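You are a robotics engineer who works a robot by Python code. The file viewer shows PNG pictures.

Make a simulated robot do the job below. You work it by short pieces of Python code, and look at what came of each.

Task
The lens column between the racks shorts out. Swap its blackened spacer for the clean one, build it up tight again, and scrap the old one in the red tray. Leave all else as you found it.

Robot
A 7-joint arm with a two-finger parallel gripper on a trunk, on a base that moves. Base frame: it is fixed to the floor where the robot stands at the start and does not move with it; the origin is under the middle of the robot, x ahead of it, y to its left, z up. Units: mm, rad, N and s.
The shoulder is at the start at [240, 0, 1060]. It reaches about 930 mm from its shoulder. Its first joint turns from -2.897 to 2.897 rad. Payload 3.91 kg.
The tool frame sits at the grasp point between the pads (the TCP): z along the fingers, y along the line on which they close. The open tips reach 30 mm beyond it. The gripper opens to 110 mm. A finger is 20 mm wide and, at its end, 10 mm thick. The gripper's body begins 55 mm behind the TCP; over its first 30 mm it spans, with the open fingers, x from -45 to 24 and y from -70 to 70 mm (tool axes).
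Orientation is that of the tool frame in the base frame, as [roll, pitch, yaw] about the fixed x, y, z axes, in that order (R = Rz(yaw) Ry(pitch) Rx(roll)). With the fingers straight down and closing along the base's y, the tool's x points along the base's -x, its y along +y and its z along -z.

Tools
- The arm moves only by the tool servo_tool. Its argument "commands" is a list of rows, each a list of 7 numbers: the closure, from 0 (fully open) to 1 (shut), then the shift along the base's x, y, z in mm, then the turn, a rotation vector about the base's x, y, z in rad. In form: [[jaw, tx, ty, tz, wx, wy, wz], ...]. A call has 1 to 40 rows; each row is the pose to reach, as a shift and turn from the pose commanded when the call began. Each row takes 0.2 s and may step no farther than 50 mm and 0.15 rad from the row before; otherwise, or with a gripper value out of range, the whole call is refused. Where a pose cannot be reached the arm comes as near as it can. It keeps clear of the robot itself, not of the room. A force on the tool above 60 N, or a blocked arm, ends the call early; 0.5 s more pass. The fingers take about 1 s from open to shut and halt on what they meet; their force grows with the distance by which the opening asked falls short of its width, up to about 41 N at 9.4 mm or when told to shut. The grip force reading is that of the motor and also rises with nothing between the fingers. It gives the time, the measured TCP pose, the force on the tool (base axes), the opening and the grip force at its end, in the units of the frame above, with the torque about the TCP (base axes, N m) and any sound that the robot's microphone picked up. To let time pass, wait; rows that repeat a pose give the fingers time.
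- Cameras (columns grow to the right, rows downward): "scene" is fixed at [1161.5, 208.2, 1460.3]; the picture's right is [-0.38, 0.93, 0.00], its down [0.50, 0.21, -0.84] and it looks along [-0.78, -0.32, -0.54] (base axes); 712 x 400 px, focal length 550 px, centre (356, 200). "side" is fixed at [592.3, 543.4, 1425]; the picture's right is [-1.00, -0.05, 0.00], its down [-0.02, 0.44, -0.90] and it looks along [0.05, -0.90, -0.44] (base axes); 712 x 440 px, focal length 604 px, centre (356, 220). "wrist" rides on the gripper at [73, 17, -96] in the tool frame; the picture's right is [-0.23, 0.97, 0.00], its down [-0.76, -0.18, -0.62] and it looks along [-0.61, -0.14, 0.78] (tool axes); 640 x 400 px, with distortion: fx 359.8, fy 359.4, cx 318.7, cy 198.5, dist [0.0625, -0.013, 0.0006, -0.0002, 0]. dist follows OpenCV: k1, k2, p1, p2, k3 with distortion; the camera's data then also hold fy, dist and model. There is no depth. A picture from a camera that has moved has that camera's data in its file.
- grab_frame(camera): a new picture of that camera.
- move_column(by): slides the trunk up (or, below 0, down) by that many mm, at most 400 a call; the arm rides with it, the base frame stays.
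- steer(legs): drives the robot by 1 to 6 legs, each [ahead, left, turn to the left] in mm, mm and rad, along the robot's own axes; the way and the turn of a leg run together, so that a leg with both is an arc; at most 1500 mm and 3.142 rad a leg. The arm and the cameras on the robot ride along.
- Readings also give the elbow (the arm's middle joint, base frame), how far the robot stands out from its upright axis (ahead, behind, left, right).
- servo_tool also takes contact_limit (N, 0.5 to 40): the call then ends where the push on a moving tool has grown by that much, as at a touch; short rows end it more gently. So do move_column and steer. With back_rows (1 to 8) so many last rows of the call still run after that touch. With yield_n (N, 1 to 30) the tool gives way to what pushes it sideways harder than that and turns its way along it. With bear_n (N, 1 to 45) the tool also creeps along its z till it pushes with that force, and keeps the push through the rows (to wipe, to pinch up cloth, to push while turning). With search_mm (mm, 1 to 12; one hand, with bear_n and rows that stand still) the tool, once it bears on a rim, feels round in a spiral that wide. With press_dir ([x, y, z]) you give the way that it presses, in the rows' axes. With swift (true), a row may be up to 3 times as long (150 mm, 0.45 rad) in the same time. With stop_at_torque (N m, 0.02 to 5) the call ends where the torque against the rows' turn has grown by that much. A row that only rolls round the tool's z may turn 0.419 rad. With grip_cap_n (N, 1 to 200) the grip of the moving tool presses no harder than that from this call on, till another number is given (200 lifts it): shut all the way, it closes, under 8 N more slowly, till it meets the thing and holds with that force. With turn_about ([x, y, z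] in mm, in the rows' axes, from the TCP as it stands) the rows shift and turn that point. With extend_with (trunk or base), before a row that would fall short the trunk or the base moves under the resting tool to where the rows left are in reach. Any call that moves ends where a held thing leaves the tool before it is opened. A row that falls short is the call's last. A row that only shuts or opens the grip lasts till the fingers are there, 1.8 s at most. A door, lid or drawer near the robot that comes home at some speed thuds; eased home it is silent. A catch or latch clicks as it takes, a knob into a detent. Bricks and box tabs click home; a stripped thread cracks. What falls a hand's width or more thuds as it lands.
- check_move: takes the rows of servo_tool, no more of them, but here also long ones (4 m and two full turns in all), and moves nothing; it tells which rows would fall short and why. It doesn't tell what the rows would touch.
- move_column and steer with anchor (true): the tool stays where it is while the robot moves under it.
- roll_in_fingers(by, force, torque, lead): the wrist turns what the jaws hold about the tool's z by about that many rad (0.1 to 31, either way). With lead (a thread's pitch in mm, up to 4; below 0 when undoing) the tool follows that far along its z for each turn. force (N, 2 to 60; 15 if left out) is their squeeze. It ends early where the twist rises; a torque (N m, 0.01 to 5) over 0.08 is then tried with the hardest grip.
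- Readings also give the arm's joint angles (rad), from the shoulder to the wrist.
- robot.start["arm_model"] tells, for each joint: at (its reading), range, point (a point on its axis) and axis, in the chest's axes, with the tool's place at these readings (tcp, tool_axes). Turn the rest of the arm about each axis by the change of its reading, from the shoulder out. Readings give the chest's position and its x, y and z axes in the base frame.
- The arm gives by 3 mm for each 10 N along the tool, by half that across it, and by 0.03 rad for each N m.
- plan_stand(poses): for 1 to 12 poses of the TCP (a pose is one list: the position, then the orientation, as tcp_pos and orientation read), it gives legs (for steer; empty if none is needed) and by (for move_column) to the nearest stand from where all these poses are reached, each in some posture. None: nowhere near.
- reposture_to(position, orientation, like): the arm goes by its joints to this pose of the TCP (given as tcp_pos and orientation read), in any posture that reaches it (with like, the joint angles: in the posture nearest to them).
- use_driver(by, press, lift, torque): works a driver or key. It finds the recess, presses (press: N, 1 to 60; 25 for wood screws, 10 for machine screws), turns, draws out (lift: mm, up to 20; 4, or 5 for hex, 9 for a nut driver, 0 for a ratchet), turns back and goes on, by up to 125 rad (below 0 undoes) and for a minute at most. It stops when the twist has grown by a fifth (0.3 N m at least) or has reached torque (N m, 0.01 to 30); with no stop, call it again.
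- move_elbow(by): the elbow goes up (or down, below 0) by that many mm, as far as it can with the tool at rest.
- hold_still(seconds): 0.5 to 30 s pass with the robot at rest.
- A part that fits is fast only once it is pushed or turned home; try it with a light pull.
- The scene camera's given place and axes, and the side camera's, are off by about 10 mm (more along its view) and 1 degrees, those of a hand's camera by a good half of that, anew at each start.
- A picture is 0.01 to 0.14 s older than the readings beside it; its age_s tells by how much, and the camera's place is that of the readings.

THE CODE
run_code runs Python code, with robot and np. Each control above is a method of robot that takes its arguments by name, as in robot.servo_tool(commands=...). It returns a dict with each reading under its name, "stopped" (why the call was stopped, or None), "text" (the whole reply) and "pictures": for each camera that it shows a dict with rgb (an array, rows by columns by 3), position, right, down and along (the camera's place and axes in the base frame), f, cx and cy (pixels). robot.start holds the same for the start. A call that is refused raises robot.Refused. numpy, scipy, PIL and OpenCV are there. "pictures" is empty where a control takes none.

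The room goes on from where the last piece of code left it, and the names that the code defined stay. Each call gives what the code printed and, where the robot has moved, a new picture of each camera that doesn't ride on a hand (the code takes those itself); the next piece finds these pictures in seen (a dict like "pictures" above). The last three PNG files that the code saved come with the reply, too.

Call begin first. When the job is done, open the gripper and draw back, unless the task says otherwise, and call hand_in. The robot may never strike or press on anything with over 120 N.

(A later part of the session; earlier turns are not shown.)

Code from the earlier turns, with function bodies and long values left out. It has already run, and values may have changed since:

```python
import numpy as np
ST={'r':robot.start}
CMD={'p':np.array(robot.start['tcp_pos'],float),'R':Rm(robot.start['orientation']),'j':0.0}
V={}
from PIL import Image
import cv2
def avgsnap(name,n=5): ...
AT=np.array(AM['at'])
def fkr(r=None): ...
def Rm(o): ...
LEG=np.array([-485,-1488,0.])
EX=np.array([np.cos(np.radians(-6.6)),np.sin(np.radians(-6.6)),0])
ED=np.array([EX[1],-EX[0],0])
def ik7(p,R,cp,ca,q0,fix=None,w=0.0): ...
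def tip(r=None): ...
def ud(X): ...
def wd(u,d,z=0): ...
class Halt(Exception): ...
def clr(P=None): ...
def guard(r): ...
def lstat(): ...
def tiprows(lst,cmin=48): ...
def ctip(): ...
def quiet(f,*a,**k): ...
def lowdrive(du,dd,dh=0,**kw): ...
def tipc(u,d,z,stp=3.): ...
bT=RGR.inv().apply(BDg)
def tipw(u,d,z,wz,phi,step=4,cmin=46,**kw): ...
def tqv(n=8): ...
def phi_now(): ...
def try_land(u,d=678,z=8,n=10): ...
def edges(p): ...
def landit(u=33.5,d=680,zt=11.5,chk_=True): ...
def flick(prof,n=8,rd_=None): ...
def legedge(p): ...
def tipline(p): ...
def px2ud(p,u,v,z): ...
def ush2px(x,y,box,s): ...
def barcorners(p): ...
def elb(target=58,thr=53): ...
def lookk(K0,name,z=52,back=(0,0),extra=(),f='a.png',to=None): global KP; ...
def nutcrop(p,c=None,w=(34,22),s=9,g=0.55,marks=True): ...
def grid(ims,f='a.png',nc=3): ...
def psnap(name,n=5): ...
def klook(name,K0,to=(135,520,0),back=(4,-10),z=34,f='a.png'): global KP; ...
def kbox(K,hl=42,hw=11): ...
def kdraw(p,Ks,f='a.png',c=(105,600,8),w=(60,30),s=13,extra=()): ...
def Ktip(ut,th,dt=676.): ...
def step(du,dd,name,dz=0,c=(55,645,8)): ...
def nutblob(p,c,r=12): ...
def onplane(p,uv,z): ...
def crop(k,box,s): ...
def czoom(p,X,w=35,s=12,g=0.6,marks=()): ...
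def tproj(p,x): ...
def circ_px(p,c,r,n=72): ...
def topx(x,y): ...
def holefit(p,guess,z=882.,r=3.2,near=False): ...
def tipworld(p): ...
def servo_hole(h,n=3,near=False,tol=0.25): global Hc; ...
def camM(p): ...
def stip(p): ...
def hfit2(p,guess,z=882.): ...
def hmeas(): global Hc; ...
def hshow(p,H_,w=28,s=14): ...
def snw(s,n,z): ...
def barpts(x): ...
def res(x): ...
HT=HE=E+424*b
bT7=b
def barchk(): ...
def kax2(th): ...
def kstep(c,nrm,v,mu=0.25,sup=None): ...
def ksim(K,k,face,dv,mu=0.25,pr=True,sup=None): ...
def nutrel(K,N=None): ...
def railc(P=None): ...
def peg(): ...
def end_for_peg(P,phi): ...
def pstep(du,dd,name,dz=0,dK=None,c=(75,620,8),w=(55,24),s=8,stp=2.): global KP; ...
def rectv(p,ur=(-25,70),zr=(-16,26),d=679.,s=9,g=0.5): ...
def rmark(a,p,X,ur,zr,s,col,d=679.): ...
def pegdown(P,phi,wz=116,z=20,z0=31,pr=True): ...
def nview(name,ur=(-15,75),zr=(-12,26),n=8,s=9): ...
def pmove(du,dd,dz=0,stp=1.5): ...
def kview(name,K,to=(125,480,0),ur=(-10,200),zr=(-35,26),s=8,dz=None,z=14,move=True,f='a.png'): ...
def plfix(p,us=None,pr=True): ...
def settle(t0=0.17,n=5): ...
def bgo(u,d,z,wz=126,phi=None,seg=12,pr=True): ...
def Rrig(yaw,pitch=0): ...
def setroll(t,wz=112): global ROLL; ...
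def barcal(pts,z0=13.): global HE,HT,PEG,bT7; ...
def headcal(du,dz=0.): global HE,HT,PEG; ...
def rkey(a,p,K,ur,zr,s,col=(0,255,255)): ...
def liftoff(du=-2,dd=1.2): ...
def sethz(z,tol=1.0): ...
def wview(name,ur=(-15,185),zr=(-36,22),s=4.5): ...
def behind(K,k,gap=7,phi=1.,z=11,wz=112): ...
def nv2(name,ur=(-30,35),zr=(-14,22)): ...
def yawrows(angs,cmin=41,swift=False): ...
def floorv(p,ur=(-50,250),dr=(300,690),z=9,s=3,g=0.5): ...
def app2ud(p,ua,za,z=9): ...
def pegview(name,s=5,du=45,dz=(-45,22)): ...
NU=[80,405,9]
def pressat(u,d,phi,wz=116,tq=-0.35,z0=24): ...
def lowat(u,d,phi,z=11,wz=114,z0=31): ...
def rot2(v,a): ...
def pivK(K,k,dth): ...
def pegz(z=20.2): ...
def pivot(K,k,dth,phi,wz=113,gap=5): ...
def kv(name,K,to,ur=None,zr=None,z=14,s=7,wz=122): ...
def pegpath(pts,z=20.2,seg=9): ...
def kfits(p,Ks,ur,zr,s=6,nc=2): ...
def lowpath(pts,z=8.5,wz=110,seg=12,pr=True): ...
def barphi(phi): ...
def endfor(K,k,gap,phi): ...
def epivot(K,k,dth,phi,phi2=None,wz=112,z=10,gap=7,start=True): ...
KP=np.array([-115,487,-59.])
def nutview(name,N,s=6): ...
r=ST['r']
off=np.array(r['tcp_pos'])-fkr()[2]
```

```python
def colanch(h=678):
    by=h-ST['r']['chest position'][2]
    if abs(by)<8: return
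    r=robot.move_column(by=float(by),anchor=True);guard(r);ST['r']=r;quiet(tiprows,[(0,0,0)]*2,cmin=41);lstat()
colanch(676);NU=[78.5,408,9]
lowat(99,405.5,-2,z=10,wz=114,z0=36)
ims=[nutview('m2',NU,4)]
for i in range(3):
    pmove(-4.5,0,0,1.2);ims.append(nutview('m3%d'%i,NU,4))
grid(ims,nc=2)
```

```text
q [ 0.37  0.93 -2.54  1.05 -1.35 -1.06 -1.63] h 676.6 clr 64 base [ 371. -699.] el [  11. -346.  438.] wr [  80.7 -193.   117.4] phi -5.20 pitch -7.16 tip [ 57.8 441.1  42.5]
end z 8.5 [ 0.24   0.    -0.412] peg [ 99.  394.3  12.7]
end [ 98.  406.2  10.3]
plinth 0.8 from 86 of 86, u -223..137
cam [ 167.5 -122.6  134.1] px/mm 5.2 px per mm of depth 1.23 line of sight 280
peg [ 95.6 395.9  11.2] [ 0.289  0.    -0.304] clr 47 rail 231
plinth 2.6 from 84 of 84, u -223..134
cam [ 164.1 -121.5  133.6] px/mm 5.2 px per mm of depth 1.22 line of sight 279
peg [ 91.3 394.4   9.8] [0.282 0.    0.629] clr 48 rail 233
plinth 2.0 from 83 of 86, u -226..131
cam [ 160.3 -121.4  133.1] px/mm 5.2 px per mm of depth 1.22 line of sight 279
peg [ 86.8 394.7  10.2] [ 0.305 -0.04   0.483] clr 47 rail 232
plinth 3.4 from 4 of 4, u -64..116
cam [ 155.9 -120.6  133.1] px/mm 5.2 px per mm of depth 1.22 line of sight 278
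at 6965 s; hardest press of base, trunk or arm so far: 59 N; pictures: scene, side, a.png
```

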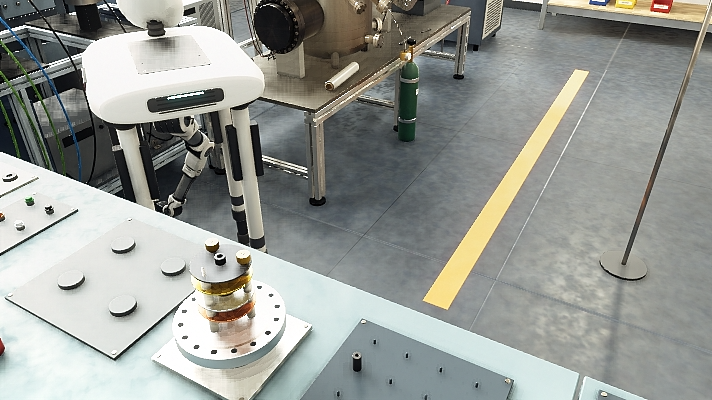

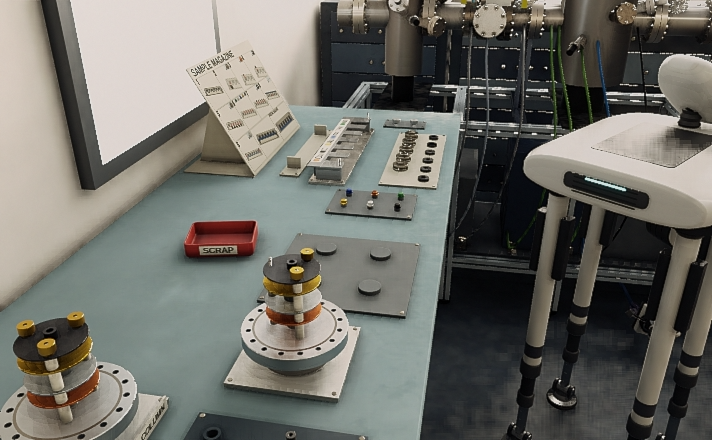

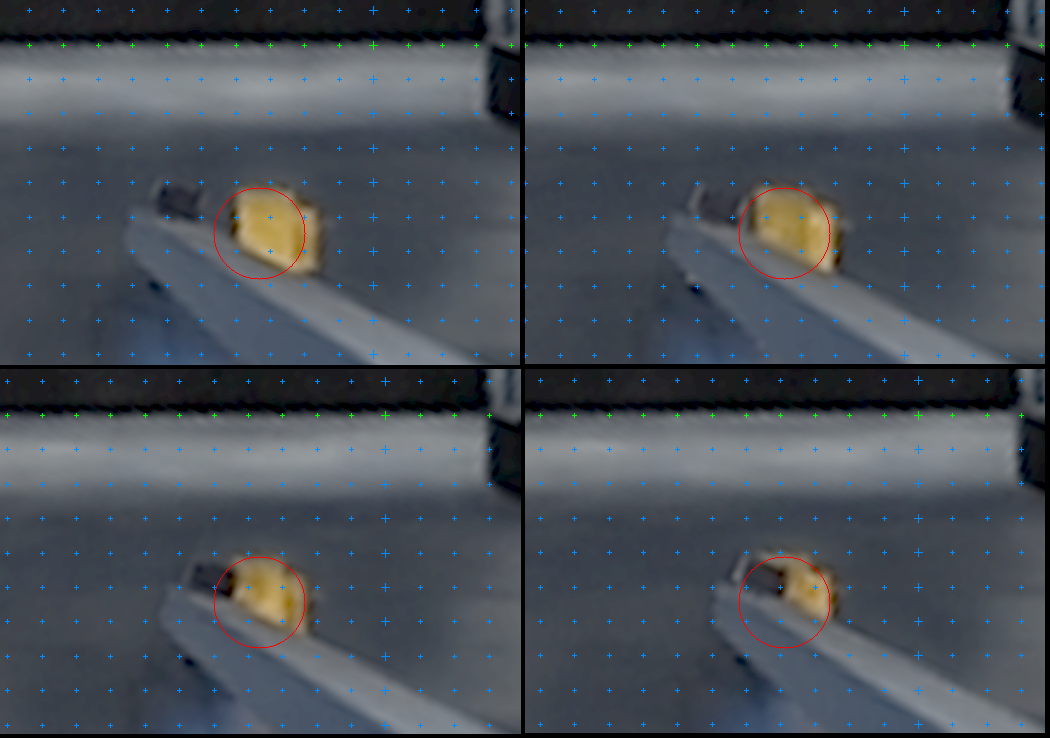

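```python
pmove(-3,0,0,1.2);pmove(5,-3,0,1.5);quiet(tipc,*ctip()[:2],40);elb();bgo(58,432,42,118,-5,seg=18,pr=False)
Image.fromarray(nutview('m4',NU,8)).save('a.png')
```

```text
peg [ 85.5 393.9  10.5] [ 0.27  -0.005 -0.593] clr 50 rail 233
peg [ 89.1 391.9  11.2] [ 0.272 -0.03   0.588] clr 46 rail 235
plinth 2.2 from 74 of 79, u -250..110
cam [154.8 -97.3 143.2] px/mm 10.4 px per mm of depth 2.76 line of sight 279
at 6980 s; hardest press of base, trunk or arm so far: 59 N; pictures: scene, side, a.png
```

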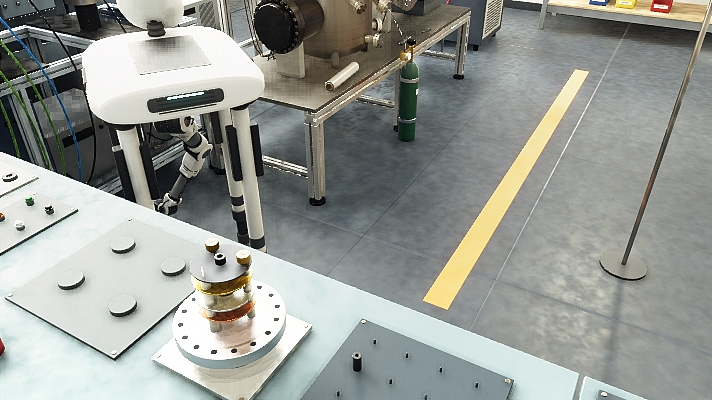

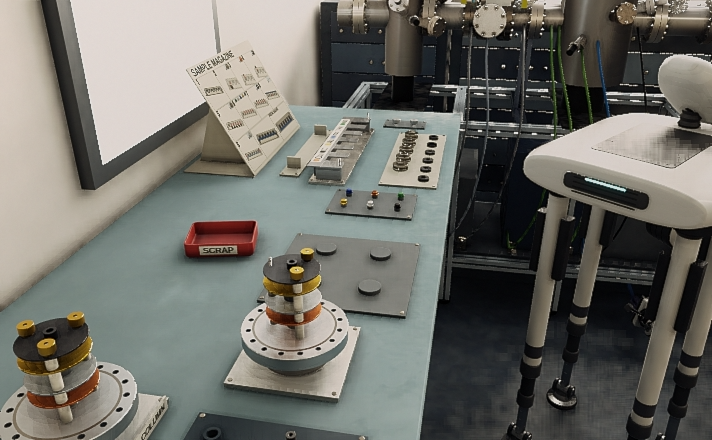

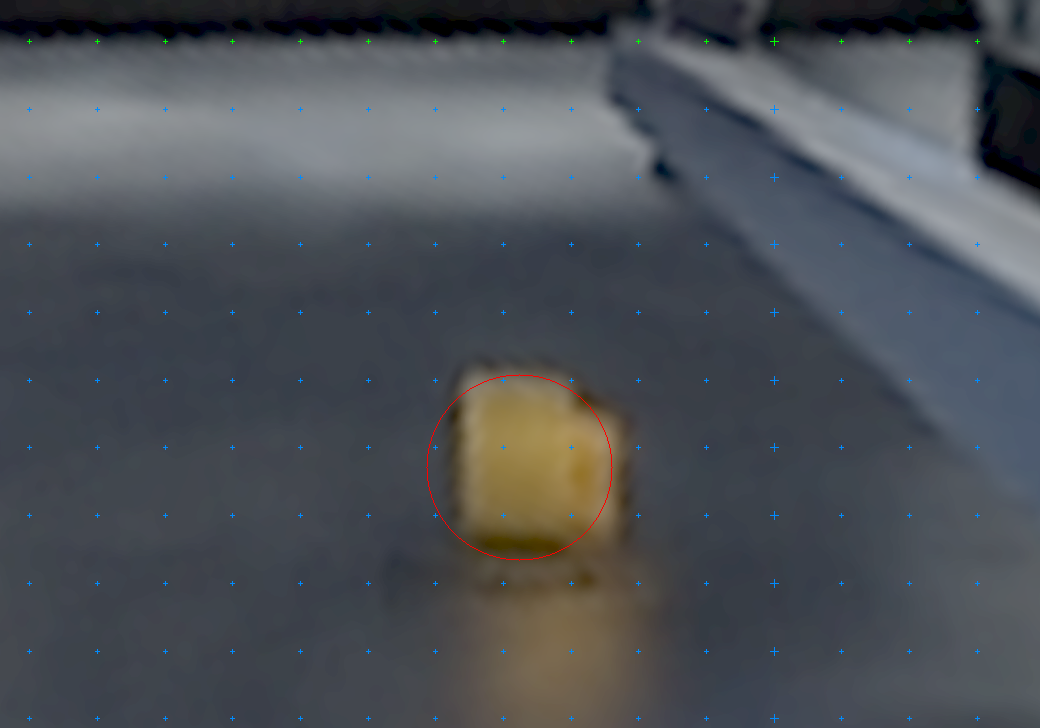

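```python
lowat(99,412,-2,z=10,wz=114,z0=36)
ims=[nutview('m2',NU,4)]
for i in range(3):
    pmove(-5,0,0,1.2);ims.append(nutview('m3%d'%i,NU,4))
pmove(5,-3,0,1.5);quiet(tipc,*ctip()[:2],40);elb();bgo(58,432,42,118,-5,seg=18,pr=False)
ims.append(nutview('m4',NU,4));grid(ims,nc=3)
```

```text
end z 10.5 [ 0.296 -0.04  -0.091] peg [ 99.5 400.5  11.9]
end [ 98.9 412.3   9.8]
plinth 2.5 from 82 of 82, u -217..140
cam [ 168.8 -116.8  132.9] px/mm 5.2 px per mm of depth 1.23 line of sight 280
peg [ 94.3 400.7  12.6] [ 0.301 -0.01   0.212] clr 44 rail 227
plinth 1.8 from 69 of 85, u -187..134
cam [ 164.  -116.   132.4] px/mm 5.2 px per mm of depth 1.22 line of sight 279
peg [ 90.  401.1  11.6] [ 0.29   0.025 -0.123] clr 43 rail 227
plinth 1.8 from 86 of 86, u -226..131
cam [ 157.7 -115.7  132.5] px/mm 5.2 px per mm of depth 1.23 line of sight 279
peg [ 87.8 400.6  12.2] [0.279 0.015 0.512] clr 47 rail 227
plinth 1.8 from 85 of 86, u -229..128
cam [ 155.  -115.2  133.4] px/mm 5.2 px per mm of depth 1.24 line of sight 278
peg [ 89.4 398.7  12.9] [0.287 0.015 0.394] clr 44 rail 229
plinth 1.2 from 77 of 78, u -253..110
cam [155.8 -96.2 142.6] px/mm 5.2 px per mm of depth 1.38 line of sight 279
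at 7014 s; hardest press of base, trunk or arm so far: 59 N; pictures: scene, side, a.png
```

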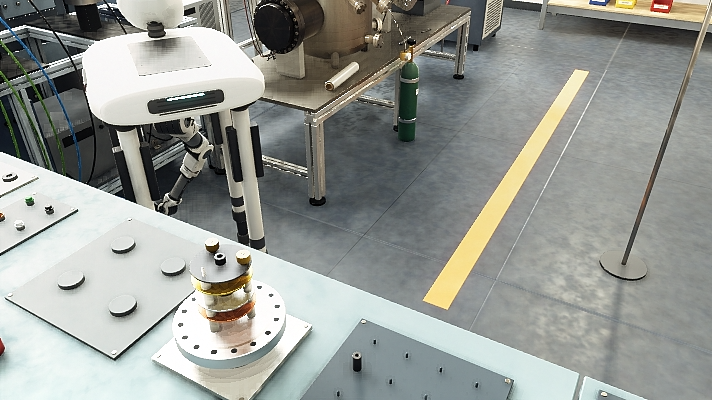

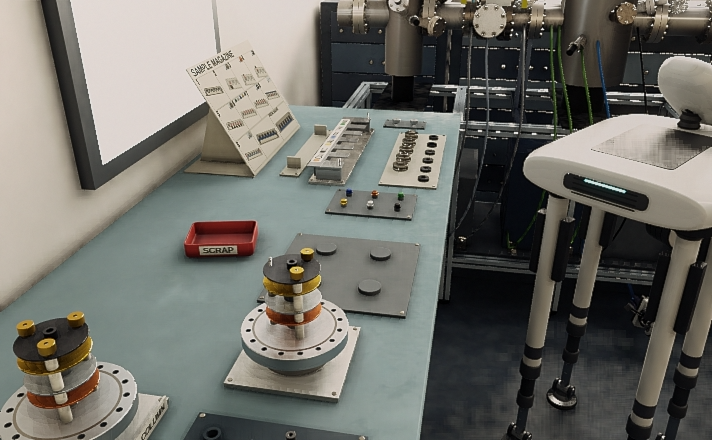

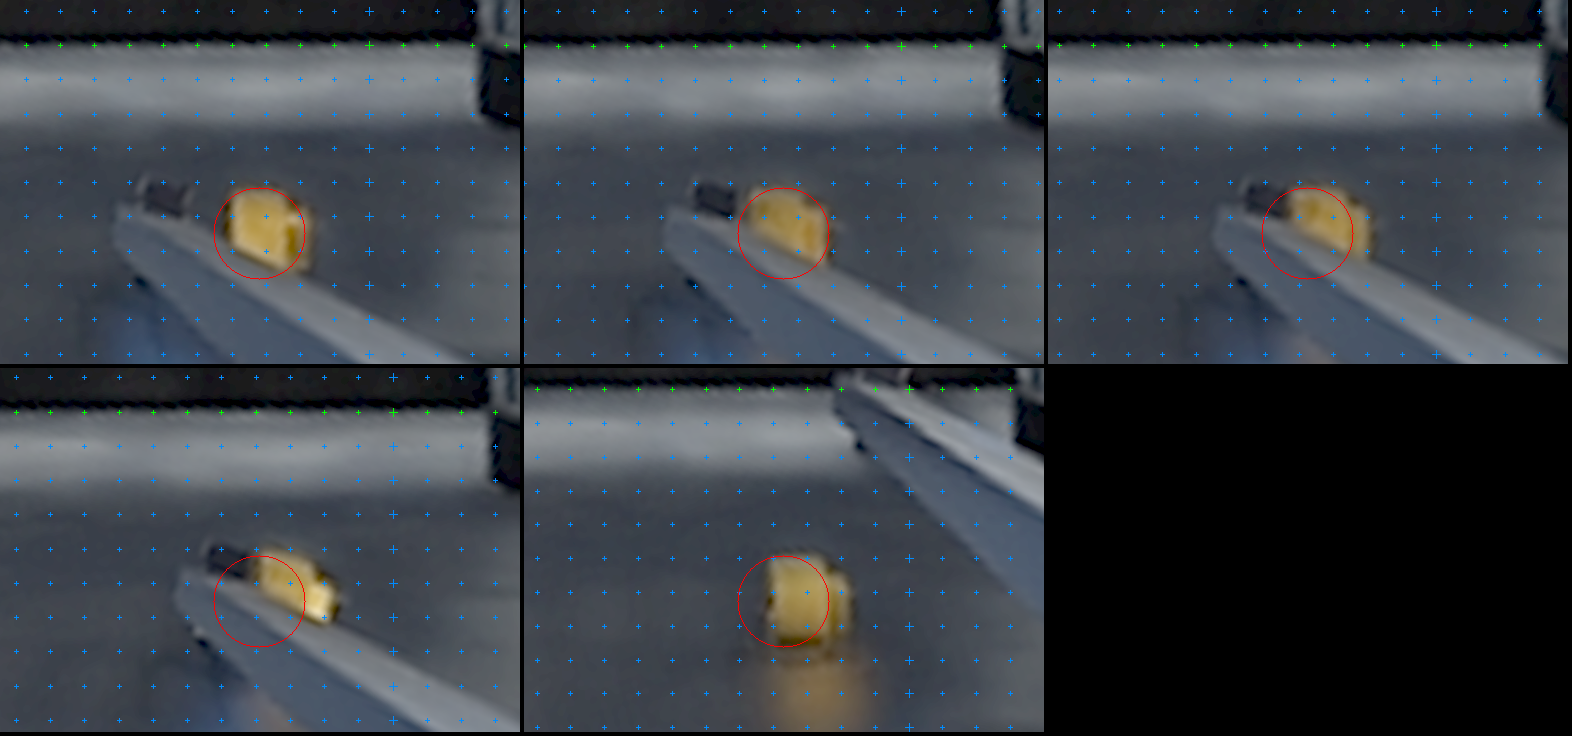

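```python
NU=[74.5,410,9]
bgo(97,452,42,116,-3,seg=15,pr=False);elb(58,56);lowdrive(0,-35,contact_limit=15);elb()
lowat(92,436,-3,z=9,wz=112,z0=36)
lowpath([(84,436,-3)],z=9,wz=112);ims=[pegview('m5',4,dz=(-35,22))]
for i in range(4):
    c=ctip();lowpath([(c[0]-9,c[1]-14,phi_now()-0.8)],z=9,wz=112,seg=20);ims.append(pegview('m6%d'%i,4,dz=(-35,22)))
grid(ims,nc=3)
```

```text
after drive clr 55
q [ 0.4   0.88 -2.44  1.04 -1.48 -0.97 -1.65] h 672.2 clr 51 base [ 374. -735.] el [  19. -391.  421.] wr [  97.8 -216.3  114.5] phi -3.04 pitch -7.14 tip [ 98.9 418.2  39.7]
end z 11.2 [0.296 0.01  0.328] peg [ 91.2 424.5  11.6]
end [ 89.3 435.5   8.4]
0.29/0.03/9 
q [ 0.33  0.88 -2.42  0.94 -1.46 -0.92 -1.56] h 668.7 clr 53 base [ 374. -735.] el [  28. -374.  420.] wr [  81.3 -196.7  109.3] phi -3.10 pitch -9.42 tip [ 81.9 434.4   9.2]
0.30/0.03/12 
q [ 0.36  0.9  -2.46  1.   -1.44 -0.95 -1.6 ] h 668.2 clr 54 base [ 374. -735.] el [  19. -381.  422.] wr [  81.5 -208.5  110.5] phi -3.76 pitch -9.31 tip [ 74.9 422.7  11.6]
0.29/0.01/8 
q [ 0.41  0.9  -2.48  1.03 -1.43 -0.95 -1.62] h 670.3 clr 53 base [ 374. -735.] el [  13. -392.  424.] wr [  81.2 -222.7  111.4] phi -4.56 pitch -9.73 tip [ 65.7 407.6   8. ]
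0.28/0.01/9 
q [ 0.44  0.91 -2.51  1.08 -1.4  -0.98 -1.66] h 669.0 clr 54 base [ 374. -735.] el [   5. -398.  426.] wr [  81.1 -236.4  111.3] phi -5.59 pitch -9.64 tip [ 54.3 393.7   9. ]
0.28/0.02/9 
q [ 0.54  0.87 -2.47  1.12 -1.5  -0.94 -1.69] h 670.2 clr 47 base [ 374. -735.] el [  -0. -423.  418.] wr [  80.4 -249.9  109.7] phi -6.22 pitch -9.50 tip [ 46.6 380.1   8.9]
at 7046 s; hardest press of base, trunk or arm so far: 59 N; pictures: scene, side, a.png
```

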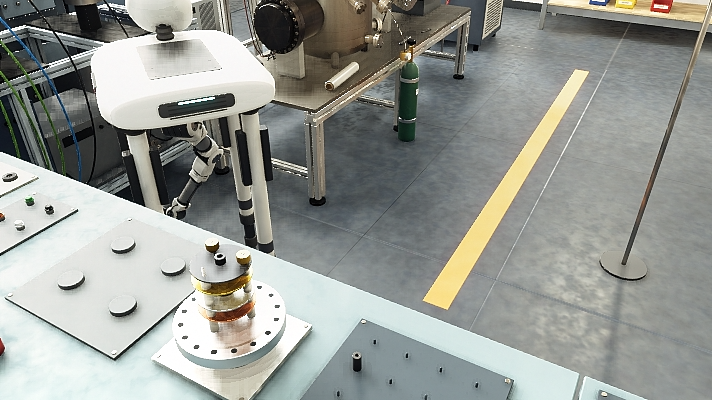

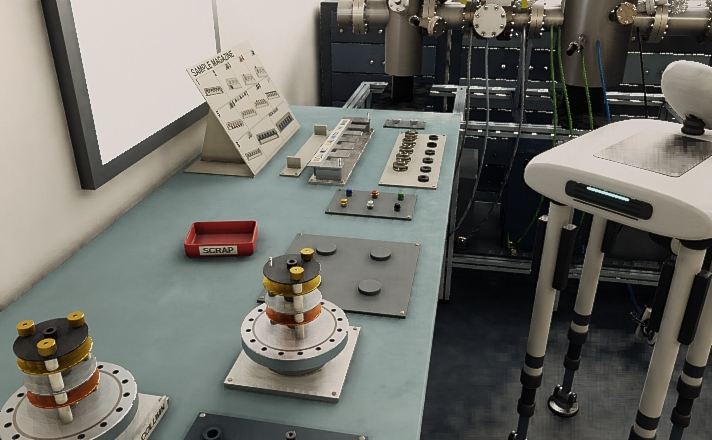

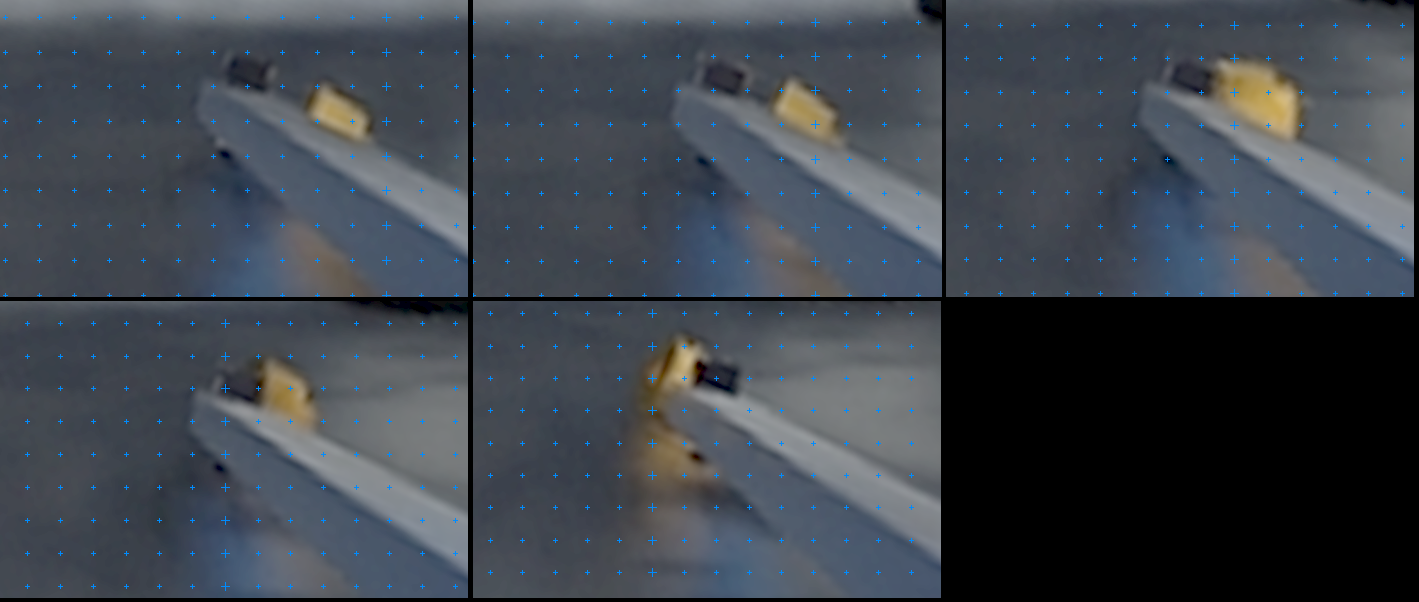

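```python
quiet(tipc,*ctip()[:2],44);elb();NU=[52,385,9];bgo(35,410,44,118,-7.5,seg=15,pr=False)
Image.fromarray(nutview('m7',NU,8)).save('a.png');lstat()
```

```text
plinth 1.5 from 68 of 69, u -253..71
cam [ 154.9 -114.5  139.2] px/mm 10.4 px per mm of depth 2.71 line of sight 282
q [ 0.48  0.88 -2.42  1.07 -1.46 -0.96 -1.69] h 668.8 clr 48 base [ 374. -735.] el [   8. -406.  418.] wr [  82.8 -223.4  116. ] phi -7.58 pitch -6.85 tip [ 33.6 409.6  44.4]
at 7054 s; hardest press of base, trunk or arm so far: 59 N; pictures: scene, side, a.png
```

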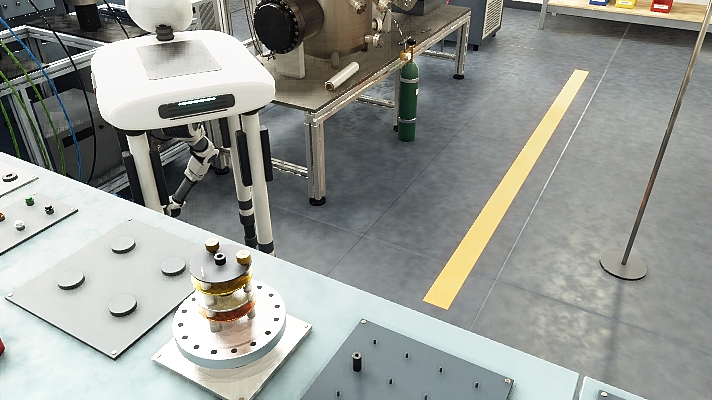

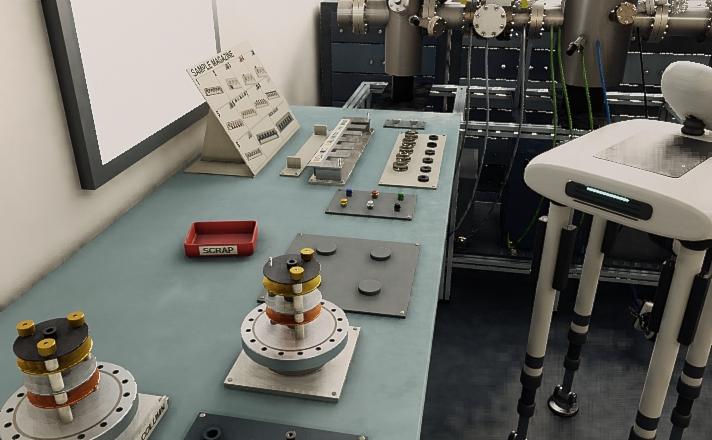

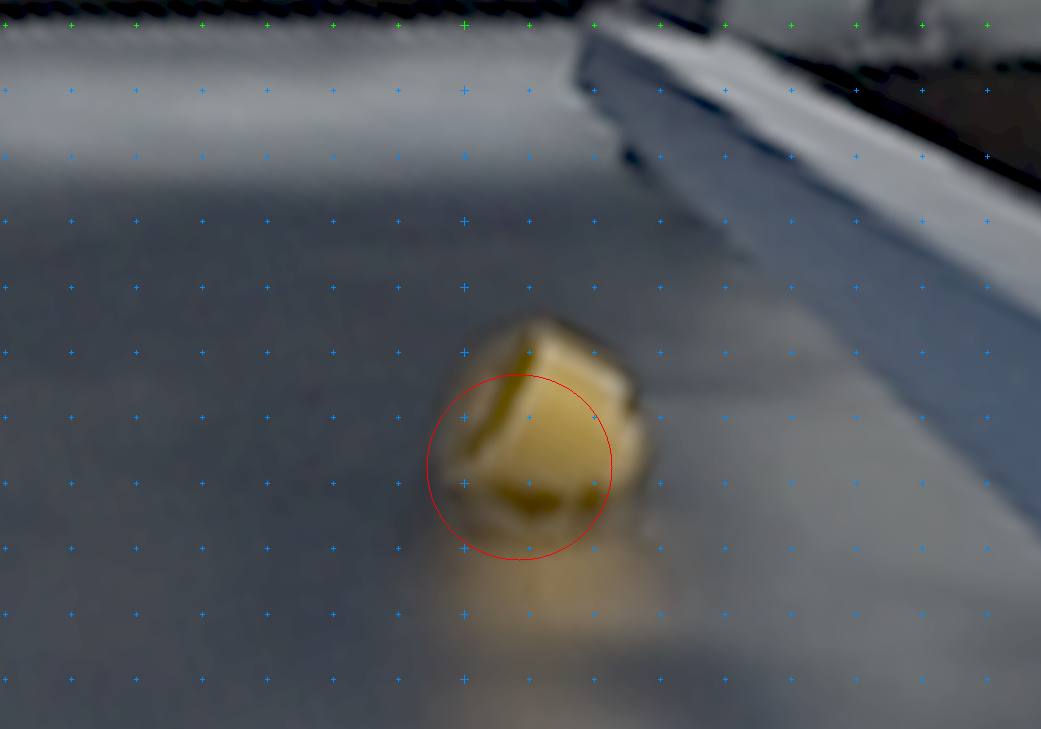

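```python
NU=[50,393,9]
lowat(76,424,-5,z=8.5,wz=112,z0=38)
lowpath([(60,423,-6),(20,415,-10.5)],z=8.5,wz=112,seg=14);ims=[pegview('m8',4,dz=(-35,22))]
lowpath([(-20,403,-15)],z=8.5,wz=112,seg=14);ims.append(pegview('m9',4,dz=(-35,22)))
grid(ims,nc=3)
```

```text
end z 9.0 [0.292 0.    0.336] peg [ 76.  411.4  11.1]
end [ 74.8 423.1   9.1]
0.31/-0.03/6 0.30/0.06/7 0.26/0.02/8 0.19/0.07/7 0.21/0.07/7 0.27/0.02/9 0.10/0.10/8 
q [ 0.35  0.92 -2.48  1.07 -1.22 -1.01 -1.73] h 660.4 clr 53 base [ 374. -735.] el [  16. -375.  421.] wr [  98.8 -210.8  110.3] phi -10.56 pitch -9.61 tip [ 17.6 414.6   8.2]
0.21/0.05/9 0.28/0.03/9 0.11/0.10/7 0.17/0.09/11 0.33/0.00/7 
q [ 0.36  0.92 -2.48  1.1  -1.13 -1.04 -1.79] h 661.4 clr 52 base [ 374. -735.] el [  16. -378.  421.] wr [ 107.4 -214.3  110.5] phi -15.13 pitch -9.70 tip [-23.4 402.5   7.3]
at 7094 s; hardest press of base, trunk or arm so far: 59 N; pictures: scene, side, a.png
```

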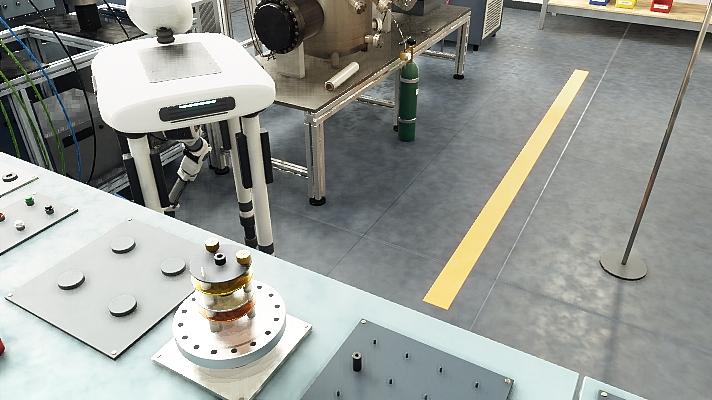

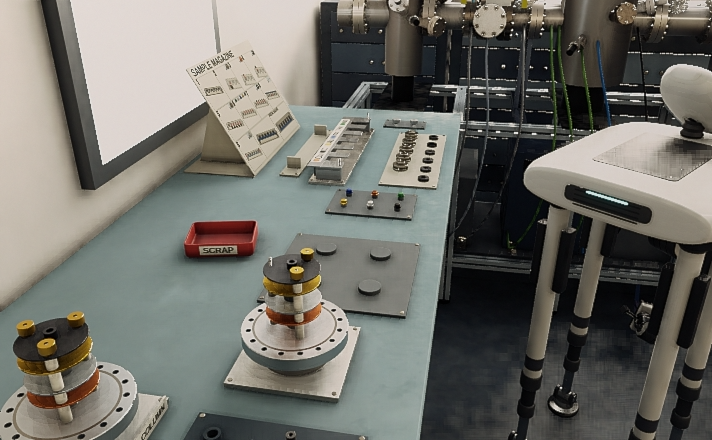

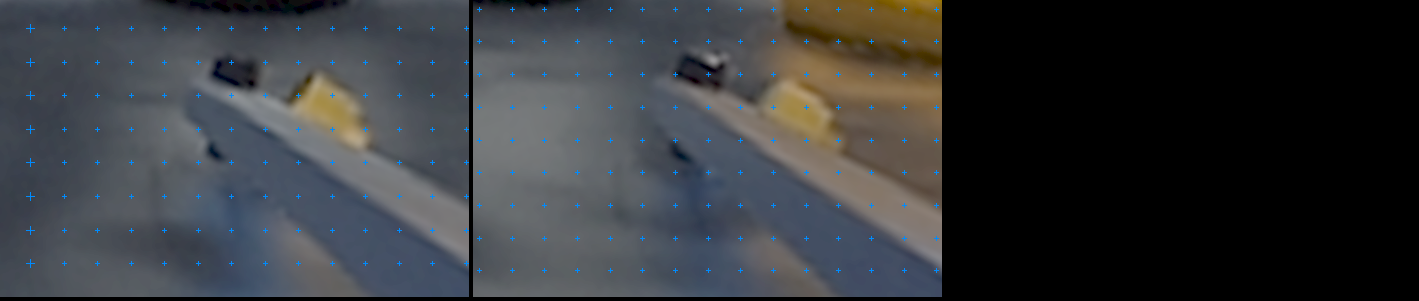

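```python
quiet(tiprows,[(0,0,1),(0,0,2),(0,0,2)],cmin=41)
lowpath([(-60,386,-18),(-100,367,-21)],z=10,wz=112,seg=14);ims=[pegview('m10',4,dz=(-35,22))]
pmove(6,0,0,2);quiet(tipc,*ctip()[:2],46);elb();NU=[-108,335,9];bgo(-125,372,46,118,-22,seg=15,pr=False)
ims.append(nutview('m11',NU,5));grid(ims,nc=2);lstat()
```

```text
0.24/0.06/10 0.27/0.05/9 0.22/0.13/9 0.29/0.08/11 0.20/0.09/9 0.17/0.09/10 0.24/0.06/9 0.28/0.03/12 
q [ 0.42  0.94 -2.52  1.14 -1.06 -1.11 -1.82] h 660.2 clr 53 base [ 374. -735.] el [   2. -390.  424.] wr [  92.6 -233.7  111.4] phi -21.13 pitch -9.34 tip [-102.2  366.6   12.1]
peg [-90.1 357.3  14.1] [ 0.324 -0.01   0.266] clr 47 rail 242
plinth -1.0 from 48 of 52, u -400..-184
cam [ 121.8 -105.1  140.5] px/mm 6.5 px per mm of depth 1.94 line of sight 298
q [ 0.44  0.95 -2.51  1.13 -1.08 -1.13 -1.81] h 660.0 clr 55 base [ 374. -735.] el [  -3. -392.  428.] wr [  81.  -228.8  115.9] phi -22.27 pitch -6.86 tip [-127.  371.   44.]
at 7124 s; hardest press of base, trunk or arm so far: 59 N; pictures: scene, side, a.png
```

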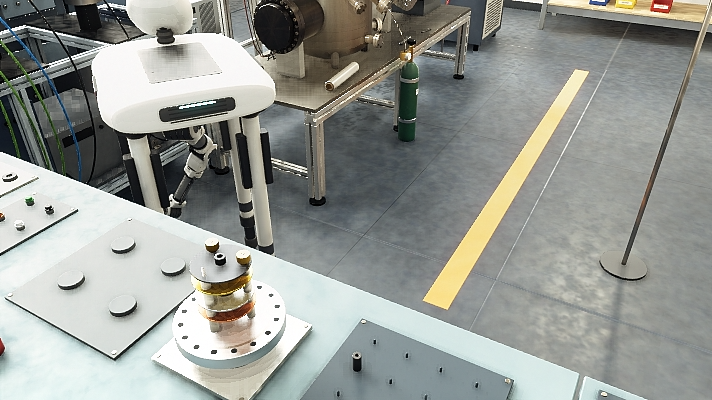

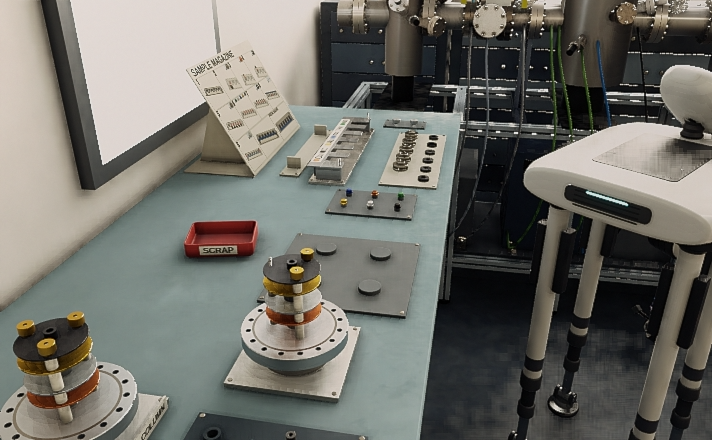

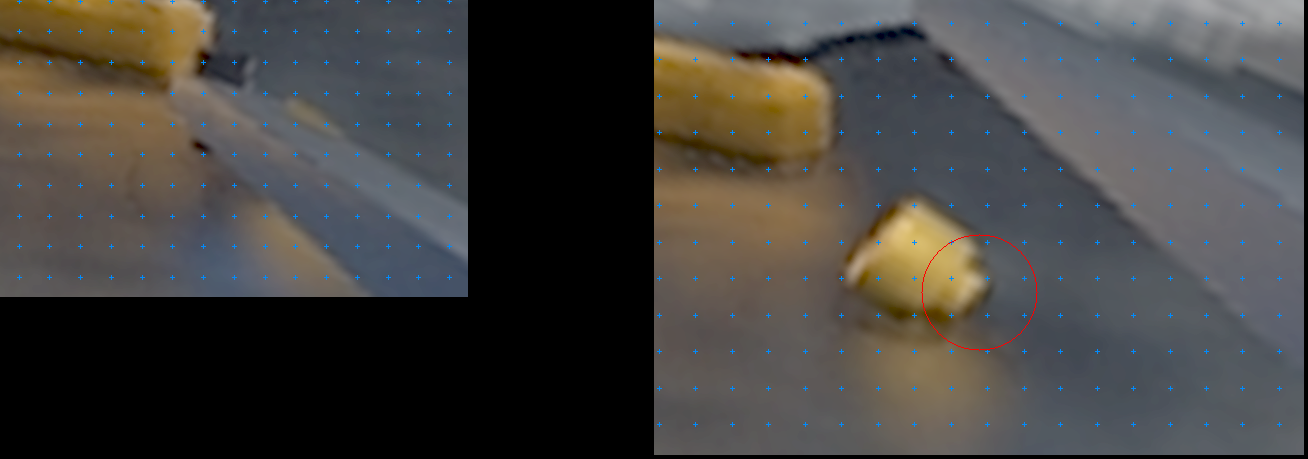

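```python
NU=[-106,350,9];colanch(680)
bgo(-20,410,55,120,-11,seg=20,pr=False);bgo(85,435,58,122,-1,seg=20);elb(58,56)
lowdrive(0,-260,contact_limit=15);elb(58,56);lowdrive(0,-260,contact_limit=15);elb(58,56)
p=avgsnap('n1',3);im=(255*(p['rgb']/255.)**0.6).astype(np.uint8)
Image.fromarray(np.rot90(cv2.resize(im,None,fx=2,fy=2,interpolation=cv2.INTER_CUBIC))).save('b.png');lstat()
```

```text
q [ 0.39  0.91 -2.52  1.03 -1.08 -1.14 -1.75] h 678.9 clr 62 base [ 374. -735.] el [  13. -386.  435.] wr [  79.  -228.6  116.8] phi -22.27 pitch -6.86 tip [-129.   371.2   44.9]
min clr 47
q [ 0.39  0.87 -2.38  0.92 -1.64 -0.94 -1.49] h 676.7 clr 55 base [ 374. -735.] el [  21. -389.  424.] wr [  60.9 -201.6  117.9] phi -1.15 pitch -5.93 tip [ 82.8 434.   56.5]
after drive clr 54
q [ 0.45  0.86 -2.35  0.95 -1.7  -0.9  -1.49] h 674.8 clr 51 base [ 371. -993.] el [  12. -657.  422.] wr [  50.2 -459.8  121. ] phi -1.27 pitch -5.92 tip [ 70.9 175.8  59.7]
after drive clr 53
q [ 0.44  0.86 -2.36  0.95 -1.69 -0.91 -1.49] h 674.5 clr 51 base [  367. -1255.] el [  10. -918.  422.] wr [  50.1 -723.7  120.1] phi -1.39 pitch -5.92 tip [ 69.5 -88.1  58.8]
q [ 0.42  0.89 -2.39  0.96 -1.64 -0.93 -1.5 ] h 672.7 clr 53 base [  367. -1255.] el [   8. -914.  425.] wr [  49.9 -723.6  120.5] phi -1.25 pitch -6.03 tip [ 70.8 -88.1  57.9]
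at 7172 s; hardest press of base, trunk or arm so far: 59 N; pictures: scene, side, b.png
```

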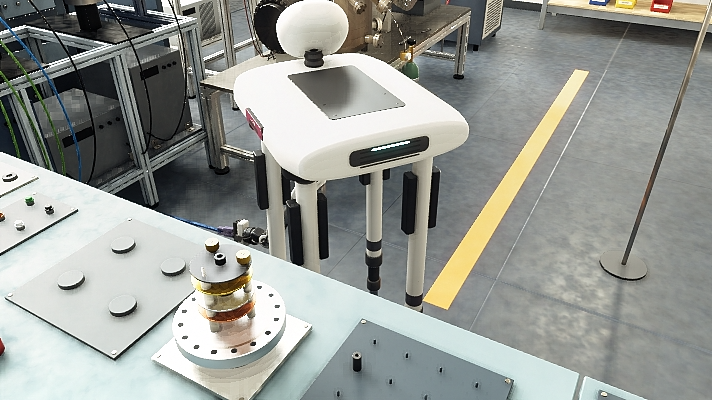

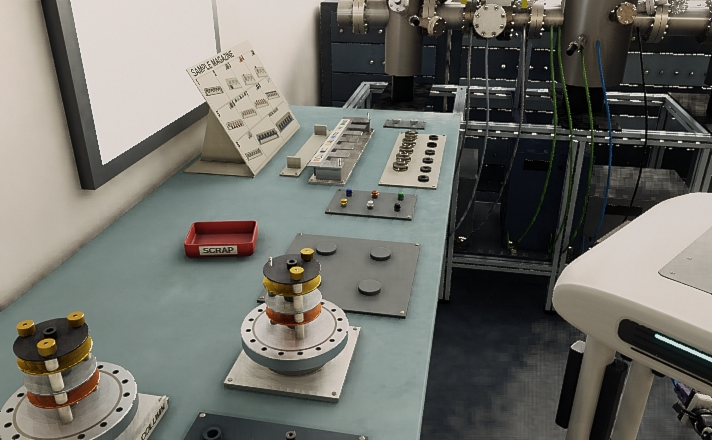

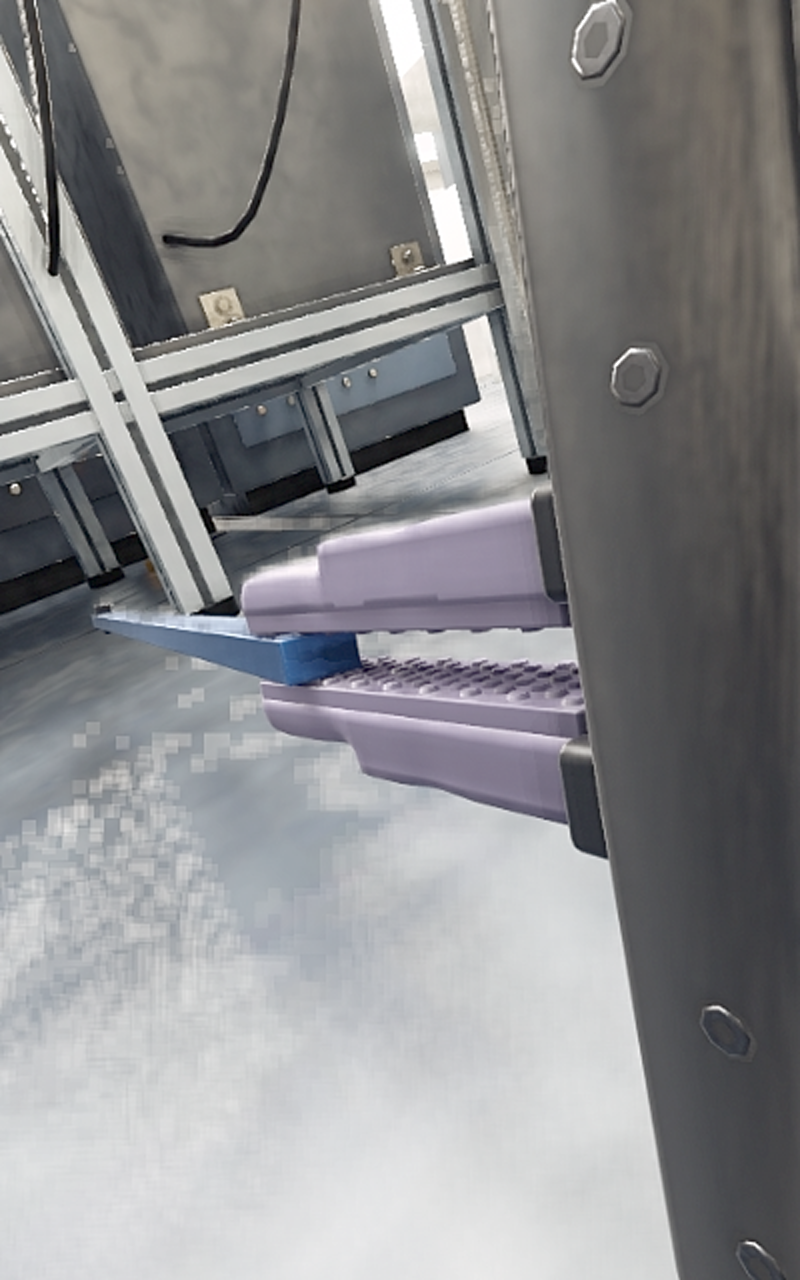

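```python
elb(58,56);lowdrive(-130,0,contact_limit=15);elb(58,56);V['n2']=avgsnap('n2',3);lowdrive(-130,0,contact_limit=15);elb(58,56)
p=avgsnap('n3',3)
def upright(p,s=1.5): return np.ascontiguousarray(np.rot90(cv2.resize((255*(p['rgb']/255.)**0.6).astype(np.uint8),None,fx=s,fy=s,interpolation=cv2.INTER_CUBIC)))
def frontv(p,d=0,ur=(-520,120),zr=(-20,560),s=0.9):
    a=rectv(p,ur,zr,d=d,s=s,g=0.6);us=np.arange(ur[1],ur[0],-1/s);zs=np.arange(zr[1],zr[0],-1/s);U,Z=np.meshgrid(us,zs);X=LEG+U[...,None]*EX+d*ED+Z[...,None]*np.array([0,0,1.])
    Y=(X.reshape(-1,3)-p['position'])@camM(p);K=np.array([[p['f'],0,p['cx']],[0,p.get('fy',p['f']),p['cy']],[0,0,1]]);uv=cv2.projectPoints(Y,np.zeros(3),np.zeros(3),K,np.array(p.get('dist',[0.]*5)))[0].reshape(*U.shape,2).astype(np.float32)
    a=(255*(cv2.remap(p['rgb'],uv[...,0],uv[...,1],cv2.INTER_CUBIC)/255.)**0.6).astype(np.uint8)
    for u in range(-600,500,100):
        for z in range(0,1500,100): cv2.drawMarker(a,(int((ur[1]-u)*s),int((zr[1]-z)*s)),(0,255,0) if u==0 or z==0 else (255,60,0),cv2.MARKER_CROSS,7,1)
    return a
grid([frontv(V[k]) for k in('n1','n2','n3')],nc=3);print([ud(V[k]['position']).round() for k in('n1','n2','n3')])
```

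```text
after drive clr 58
q [ 0.4   0.9  -2.41  0.97 -1.6  -0.94 -1.51] h 671.4 clr 57 base [  238. -1254.] el [-126. -908.  427.] wr [ -81.8 -722.6  122.2] phi -1.61 pitch -6.12 tip [-65.  -87.   58.7]
after drive clr 57
q [ 0.42  0.9  -2.4   0.99 -1.61 -0.92 -1.53] h 669.6 clr 54 base [  107. -1255.] el [-257. -913.  426.] wr [-208.8 -720.5  120.6] phi -1.61 pitch -6.12 tip [-192.   -84.9   57.1]
[array([ 134., -624.,  145.]), array([   2., -622.,  147.]), array([-127., -622.,  147.])]
at 7181 s; hardest press of base, trunk or arm so far: 59 N; pictures: scene, side, a.png
```

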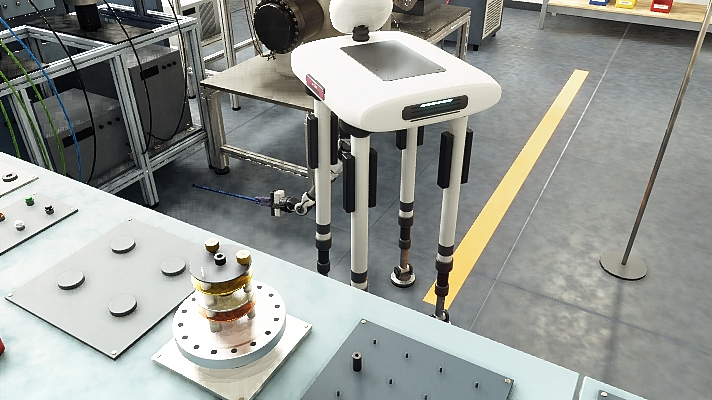

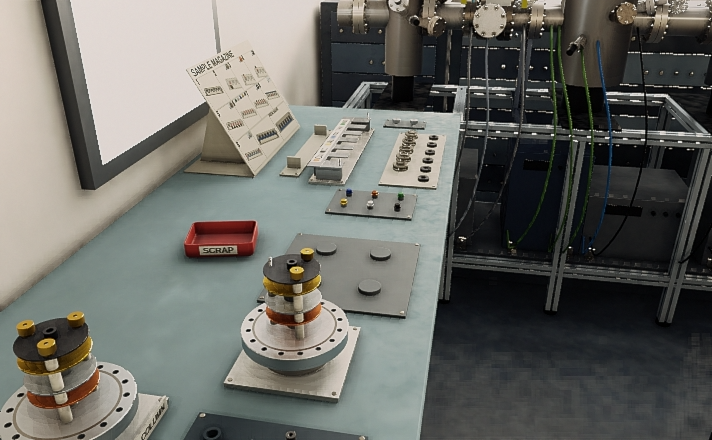

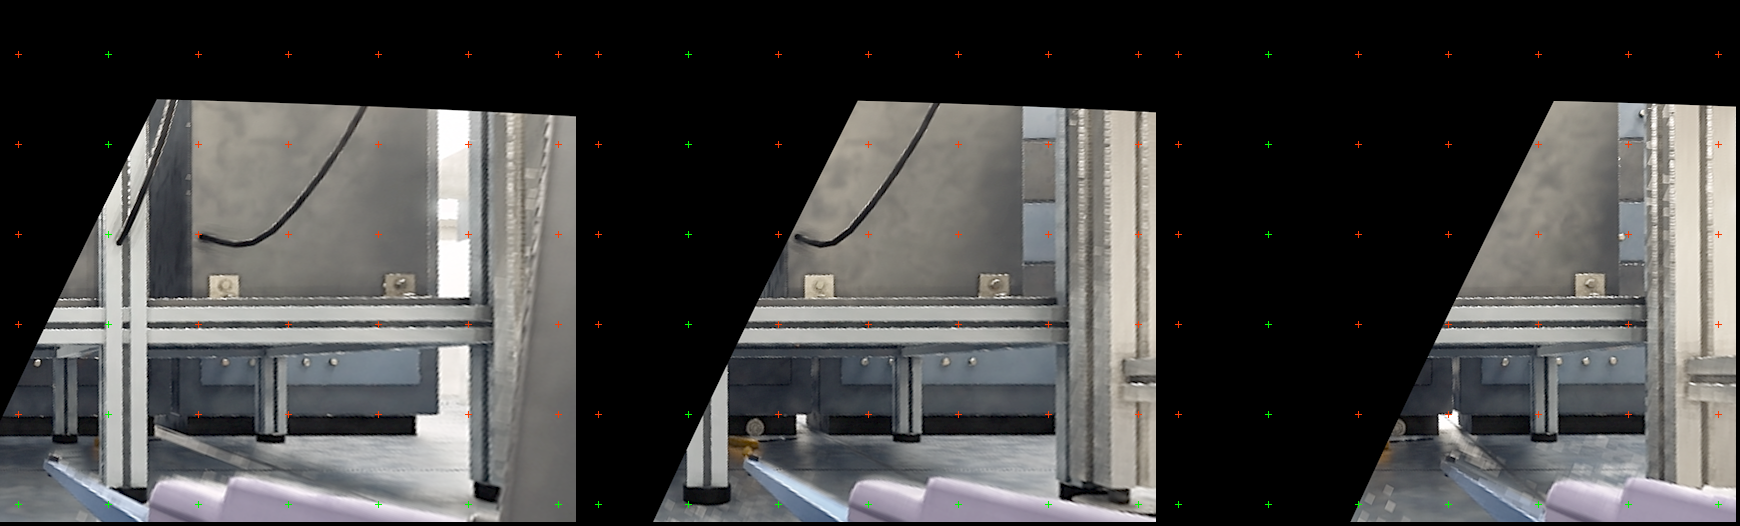

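```python
def camud():
    R0=Rm(ST['r']['orientation']);return ud(np.array(ST['r']['tcp_pos'])+R0.apply([73,17,-96]))
def legc():
    c=camud();return np.hypot(max(-50-c[0],c[0],0),max(-c[1],c[1]-45,0))
def lowpath(pts,z=10,wz=110,seg=12,pr=True):
    """pts: (u,d,phi) of the bar's end, kept low"""
    for b in pts:
        a_=np.array([*ctip()[:2],phi_now()]);b=np.array(b,float);m=max(1,int(np.ceil(max(np.linalg.norm((b-a_)[:2])/seg,abs(b[2]-a_[2])/1.0))))
        for i in range(m):
            x=a_+(b-a_)*(i+1)/m;zc=ctip()[2];e=z-ud(tip())[2];zc=np.clip(zc+0.5*e*(abs(e)>1),z-3,z+2.5)
            quiet(tipw,x[0],x[1],zc,wz,x[2],step=2.5,cmin=42);t=tqv(1);elb()
            if pr: print('%.2f/%.2f/%.0f'%(t[0],t[1],ud(tip())[2]),end=' ')
            if railc()<43 or legc()<42: raise Halt('frame')
    print();lstat()
for i in range(2):
    elb(58,56);lowdrive(0,265,contact_limit=15);print('leg %.0f'%legc())
elb(58,56);KP=np.array([-115,487,-59.])
bgo(-150,440,40,118,3,seg=15);print('leg %.0f'%legc(),camud())
p=kv('n4',KP,None,ur=(-290,-60),zr=(-50,45))
```

```text
after drive clr 54
q [ 0.43  0.89 -2.39  0.98 -1.62 -0.92 -1.52] h 669.0 clr 53 base [ 105. -991.] el [-261. -652.  423.] wr [-214.3 -459.7  121.9] phi -1.61 pitch -6.12 tip [-197.4  175.8   58.4]
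leg 370
after drive clr 55
q [ 0.44  0.9  -2.39  1.01 -1.62 -0.91 -1.54] h 668.2 clr 53 base [ 109. -727.] el [-258. -387.  424.] wr [-203.8 -194.   123.3] phi -1.08 pitch -6.19 tip [-181.   441.2   59.1]
leg 118
min clr 46
q [ 0.41  0.89 -2.39  0.94 -1.72 -0.9  -1.44] h 668.4 clr 53 base [ 109. -727.] el [-254. -382.  423.] wr [-216.1 -190.6  117.4] phi 2.73 pitch -7.43 tip [-151.2  440.2   39.2]
leg 123 [-124.78218576  -97.70487047  140.57783549]
plinth -1.8 from 66 of 77, u -400..-70
cam [-126.1  -97.5  140.6] ur [-290  -60] zr [-50  45] s 7.00
at 7201 s; hardest press of base, trunk or arm so far: 59 N; pictures: scene, side, a.png
```

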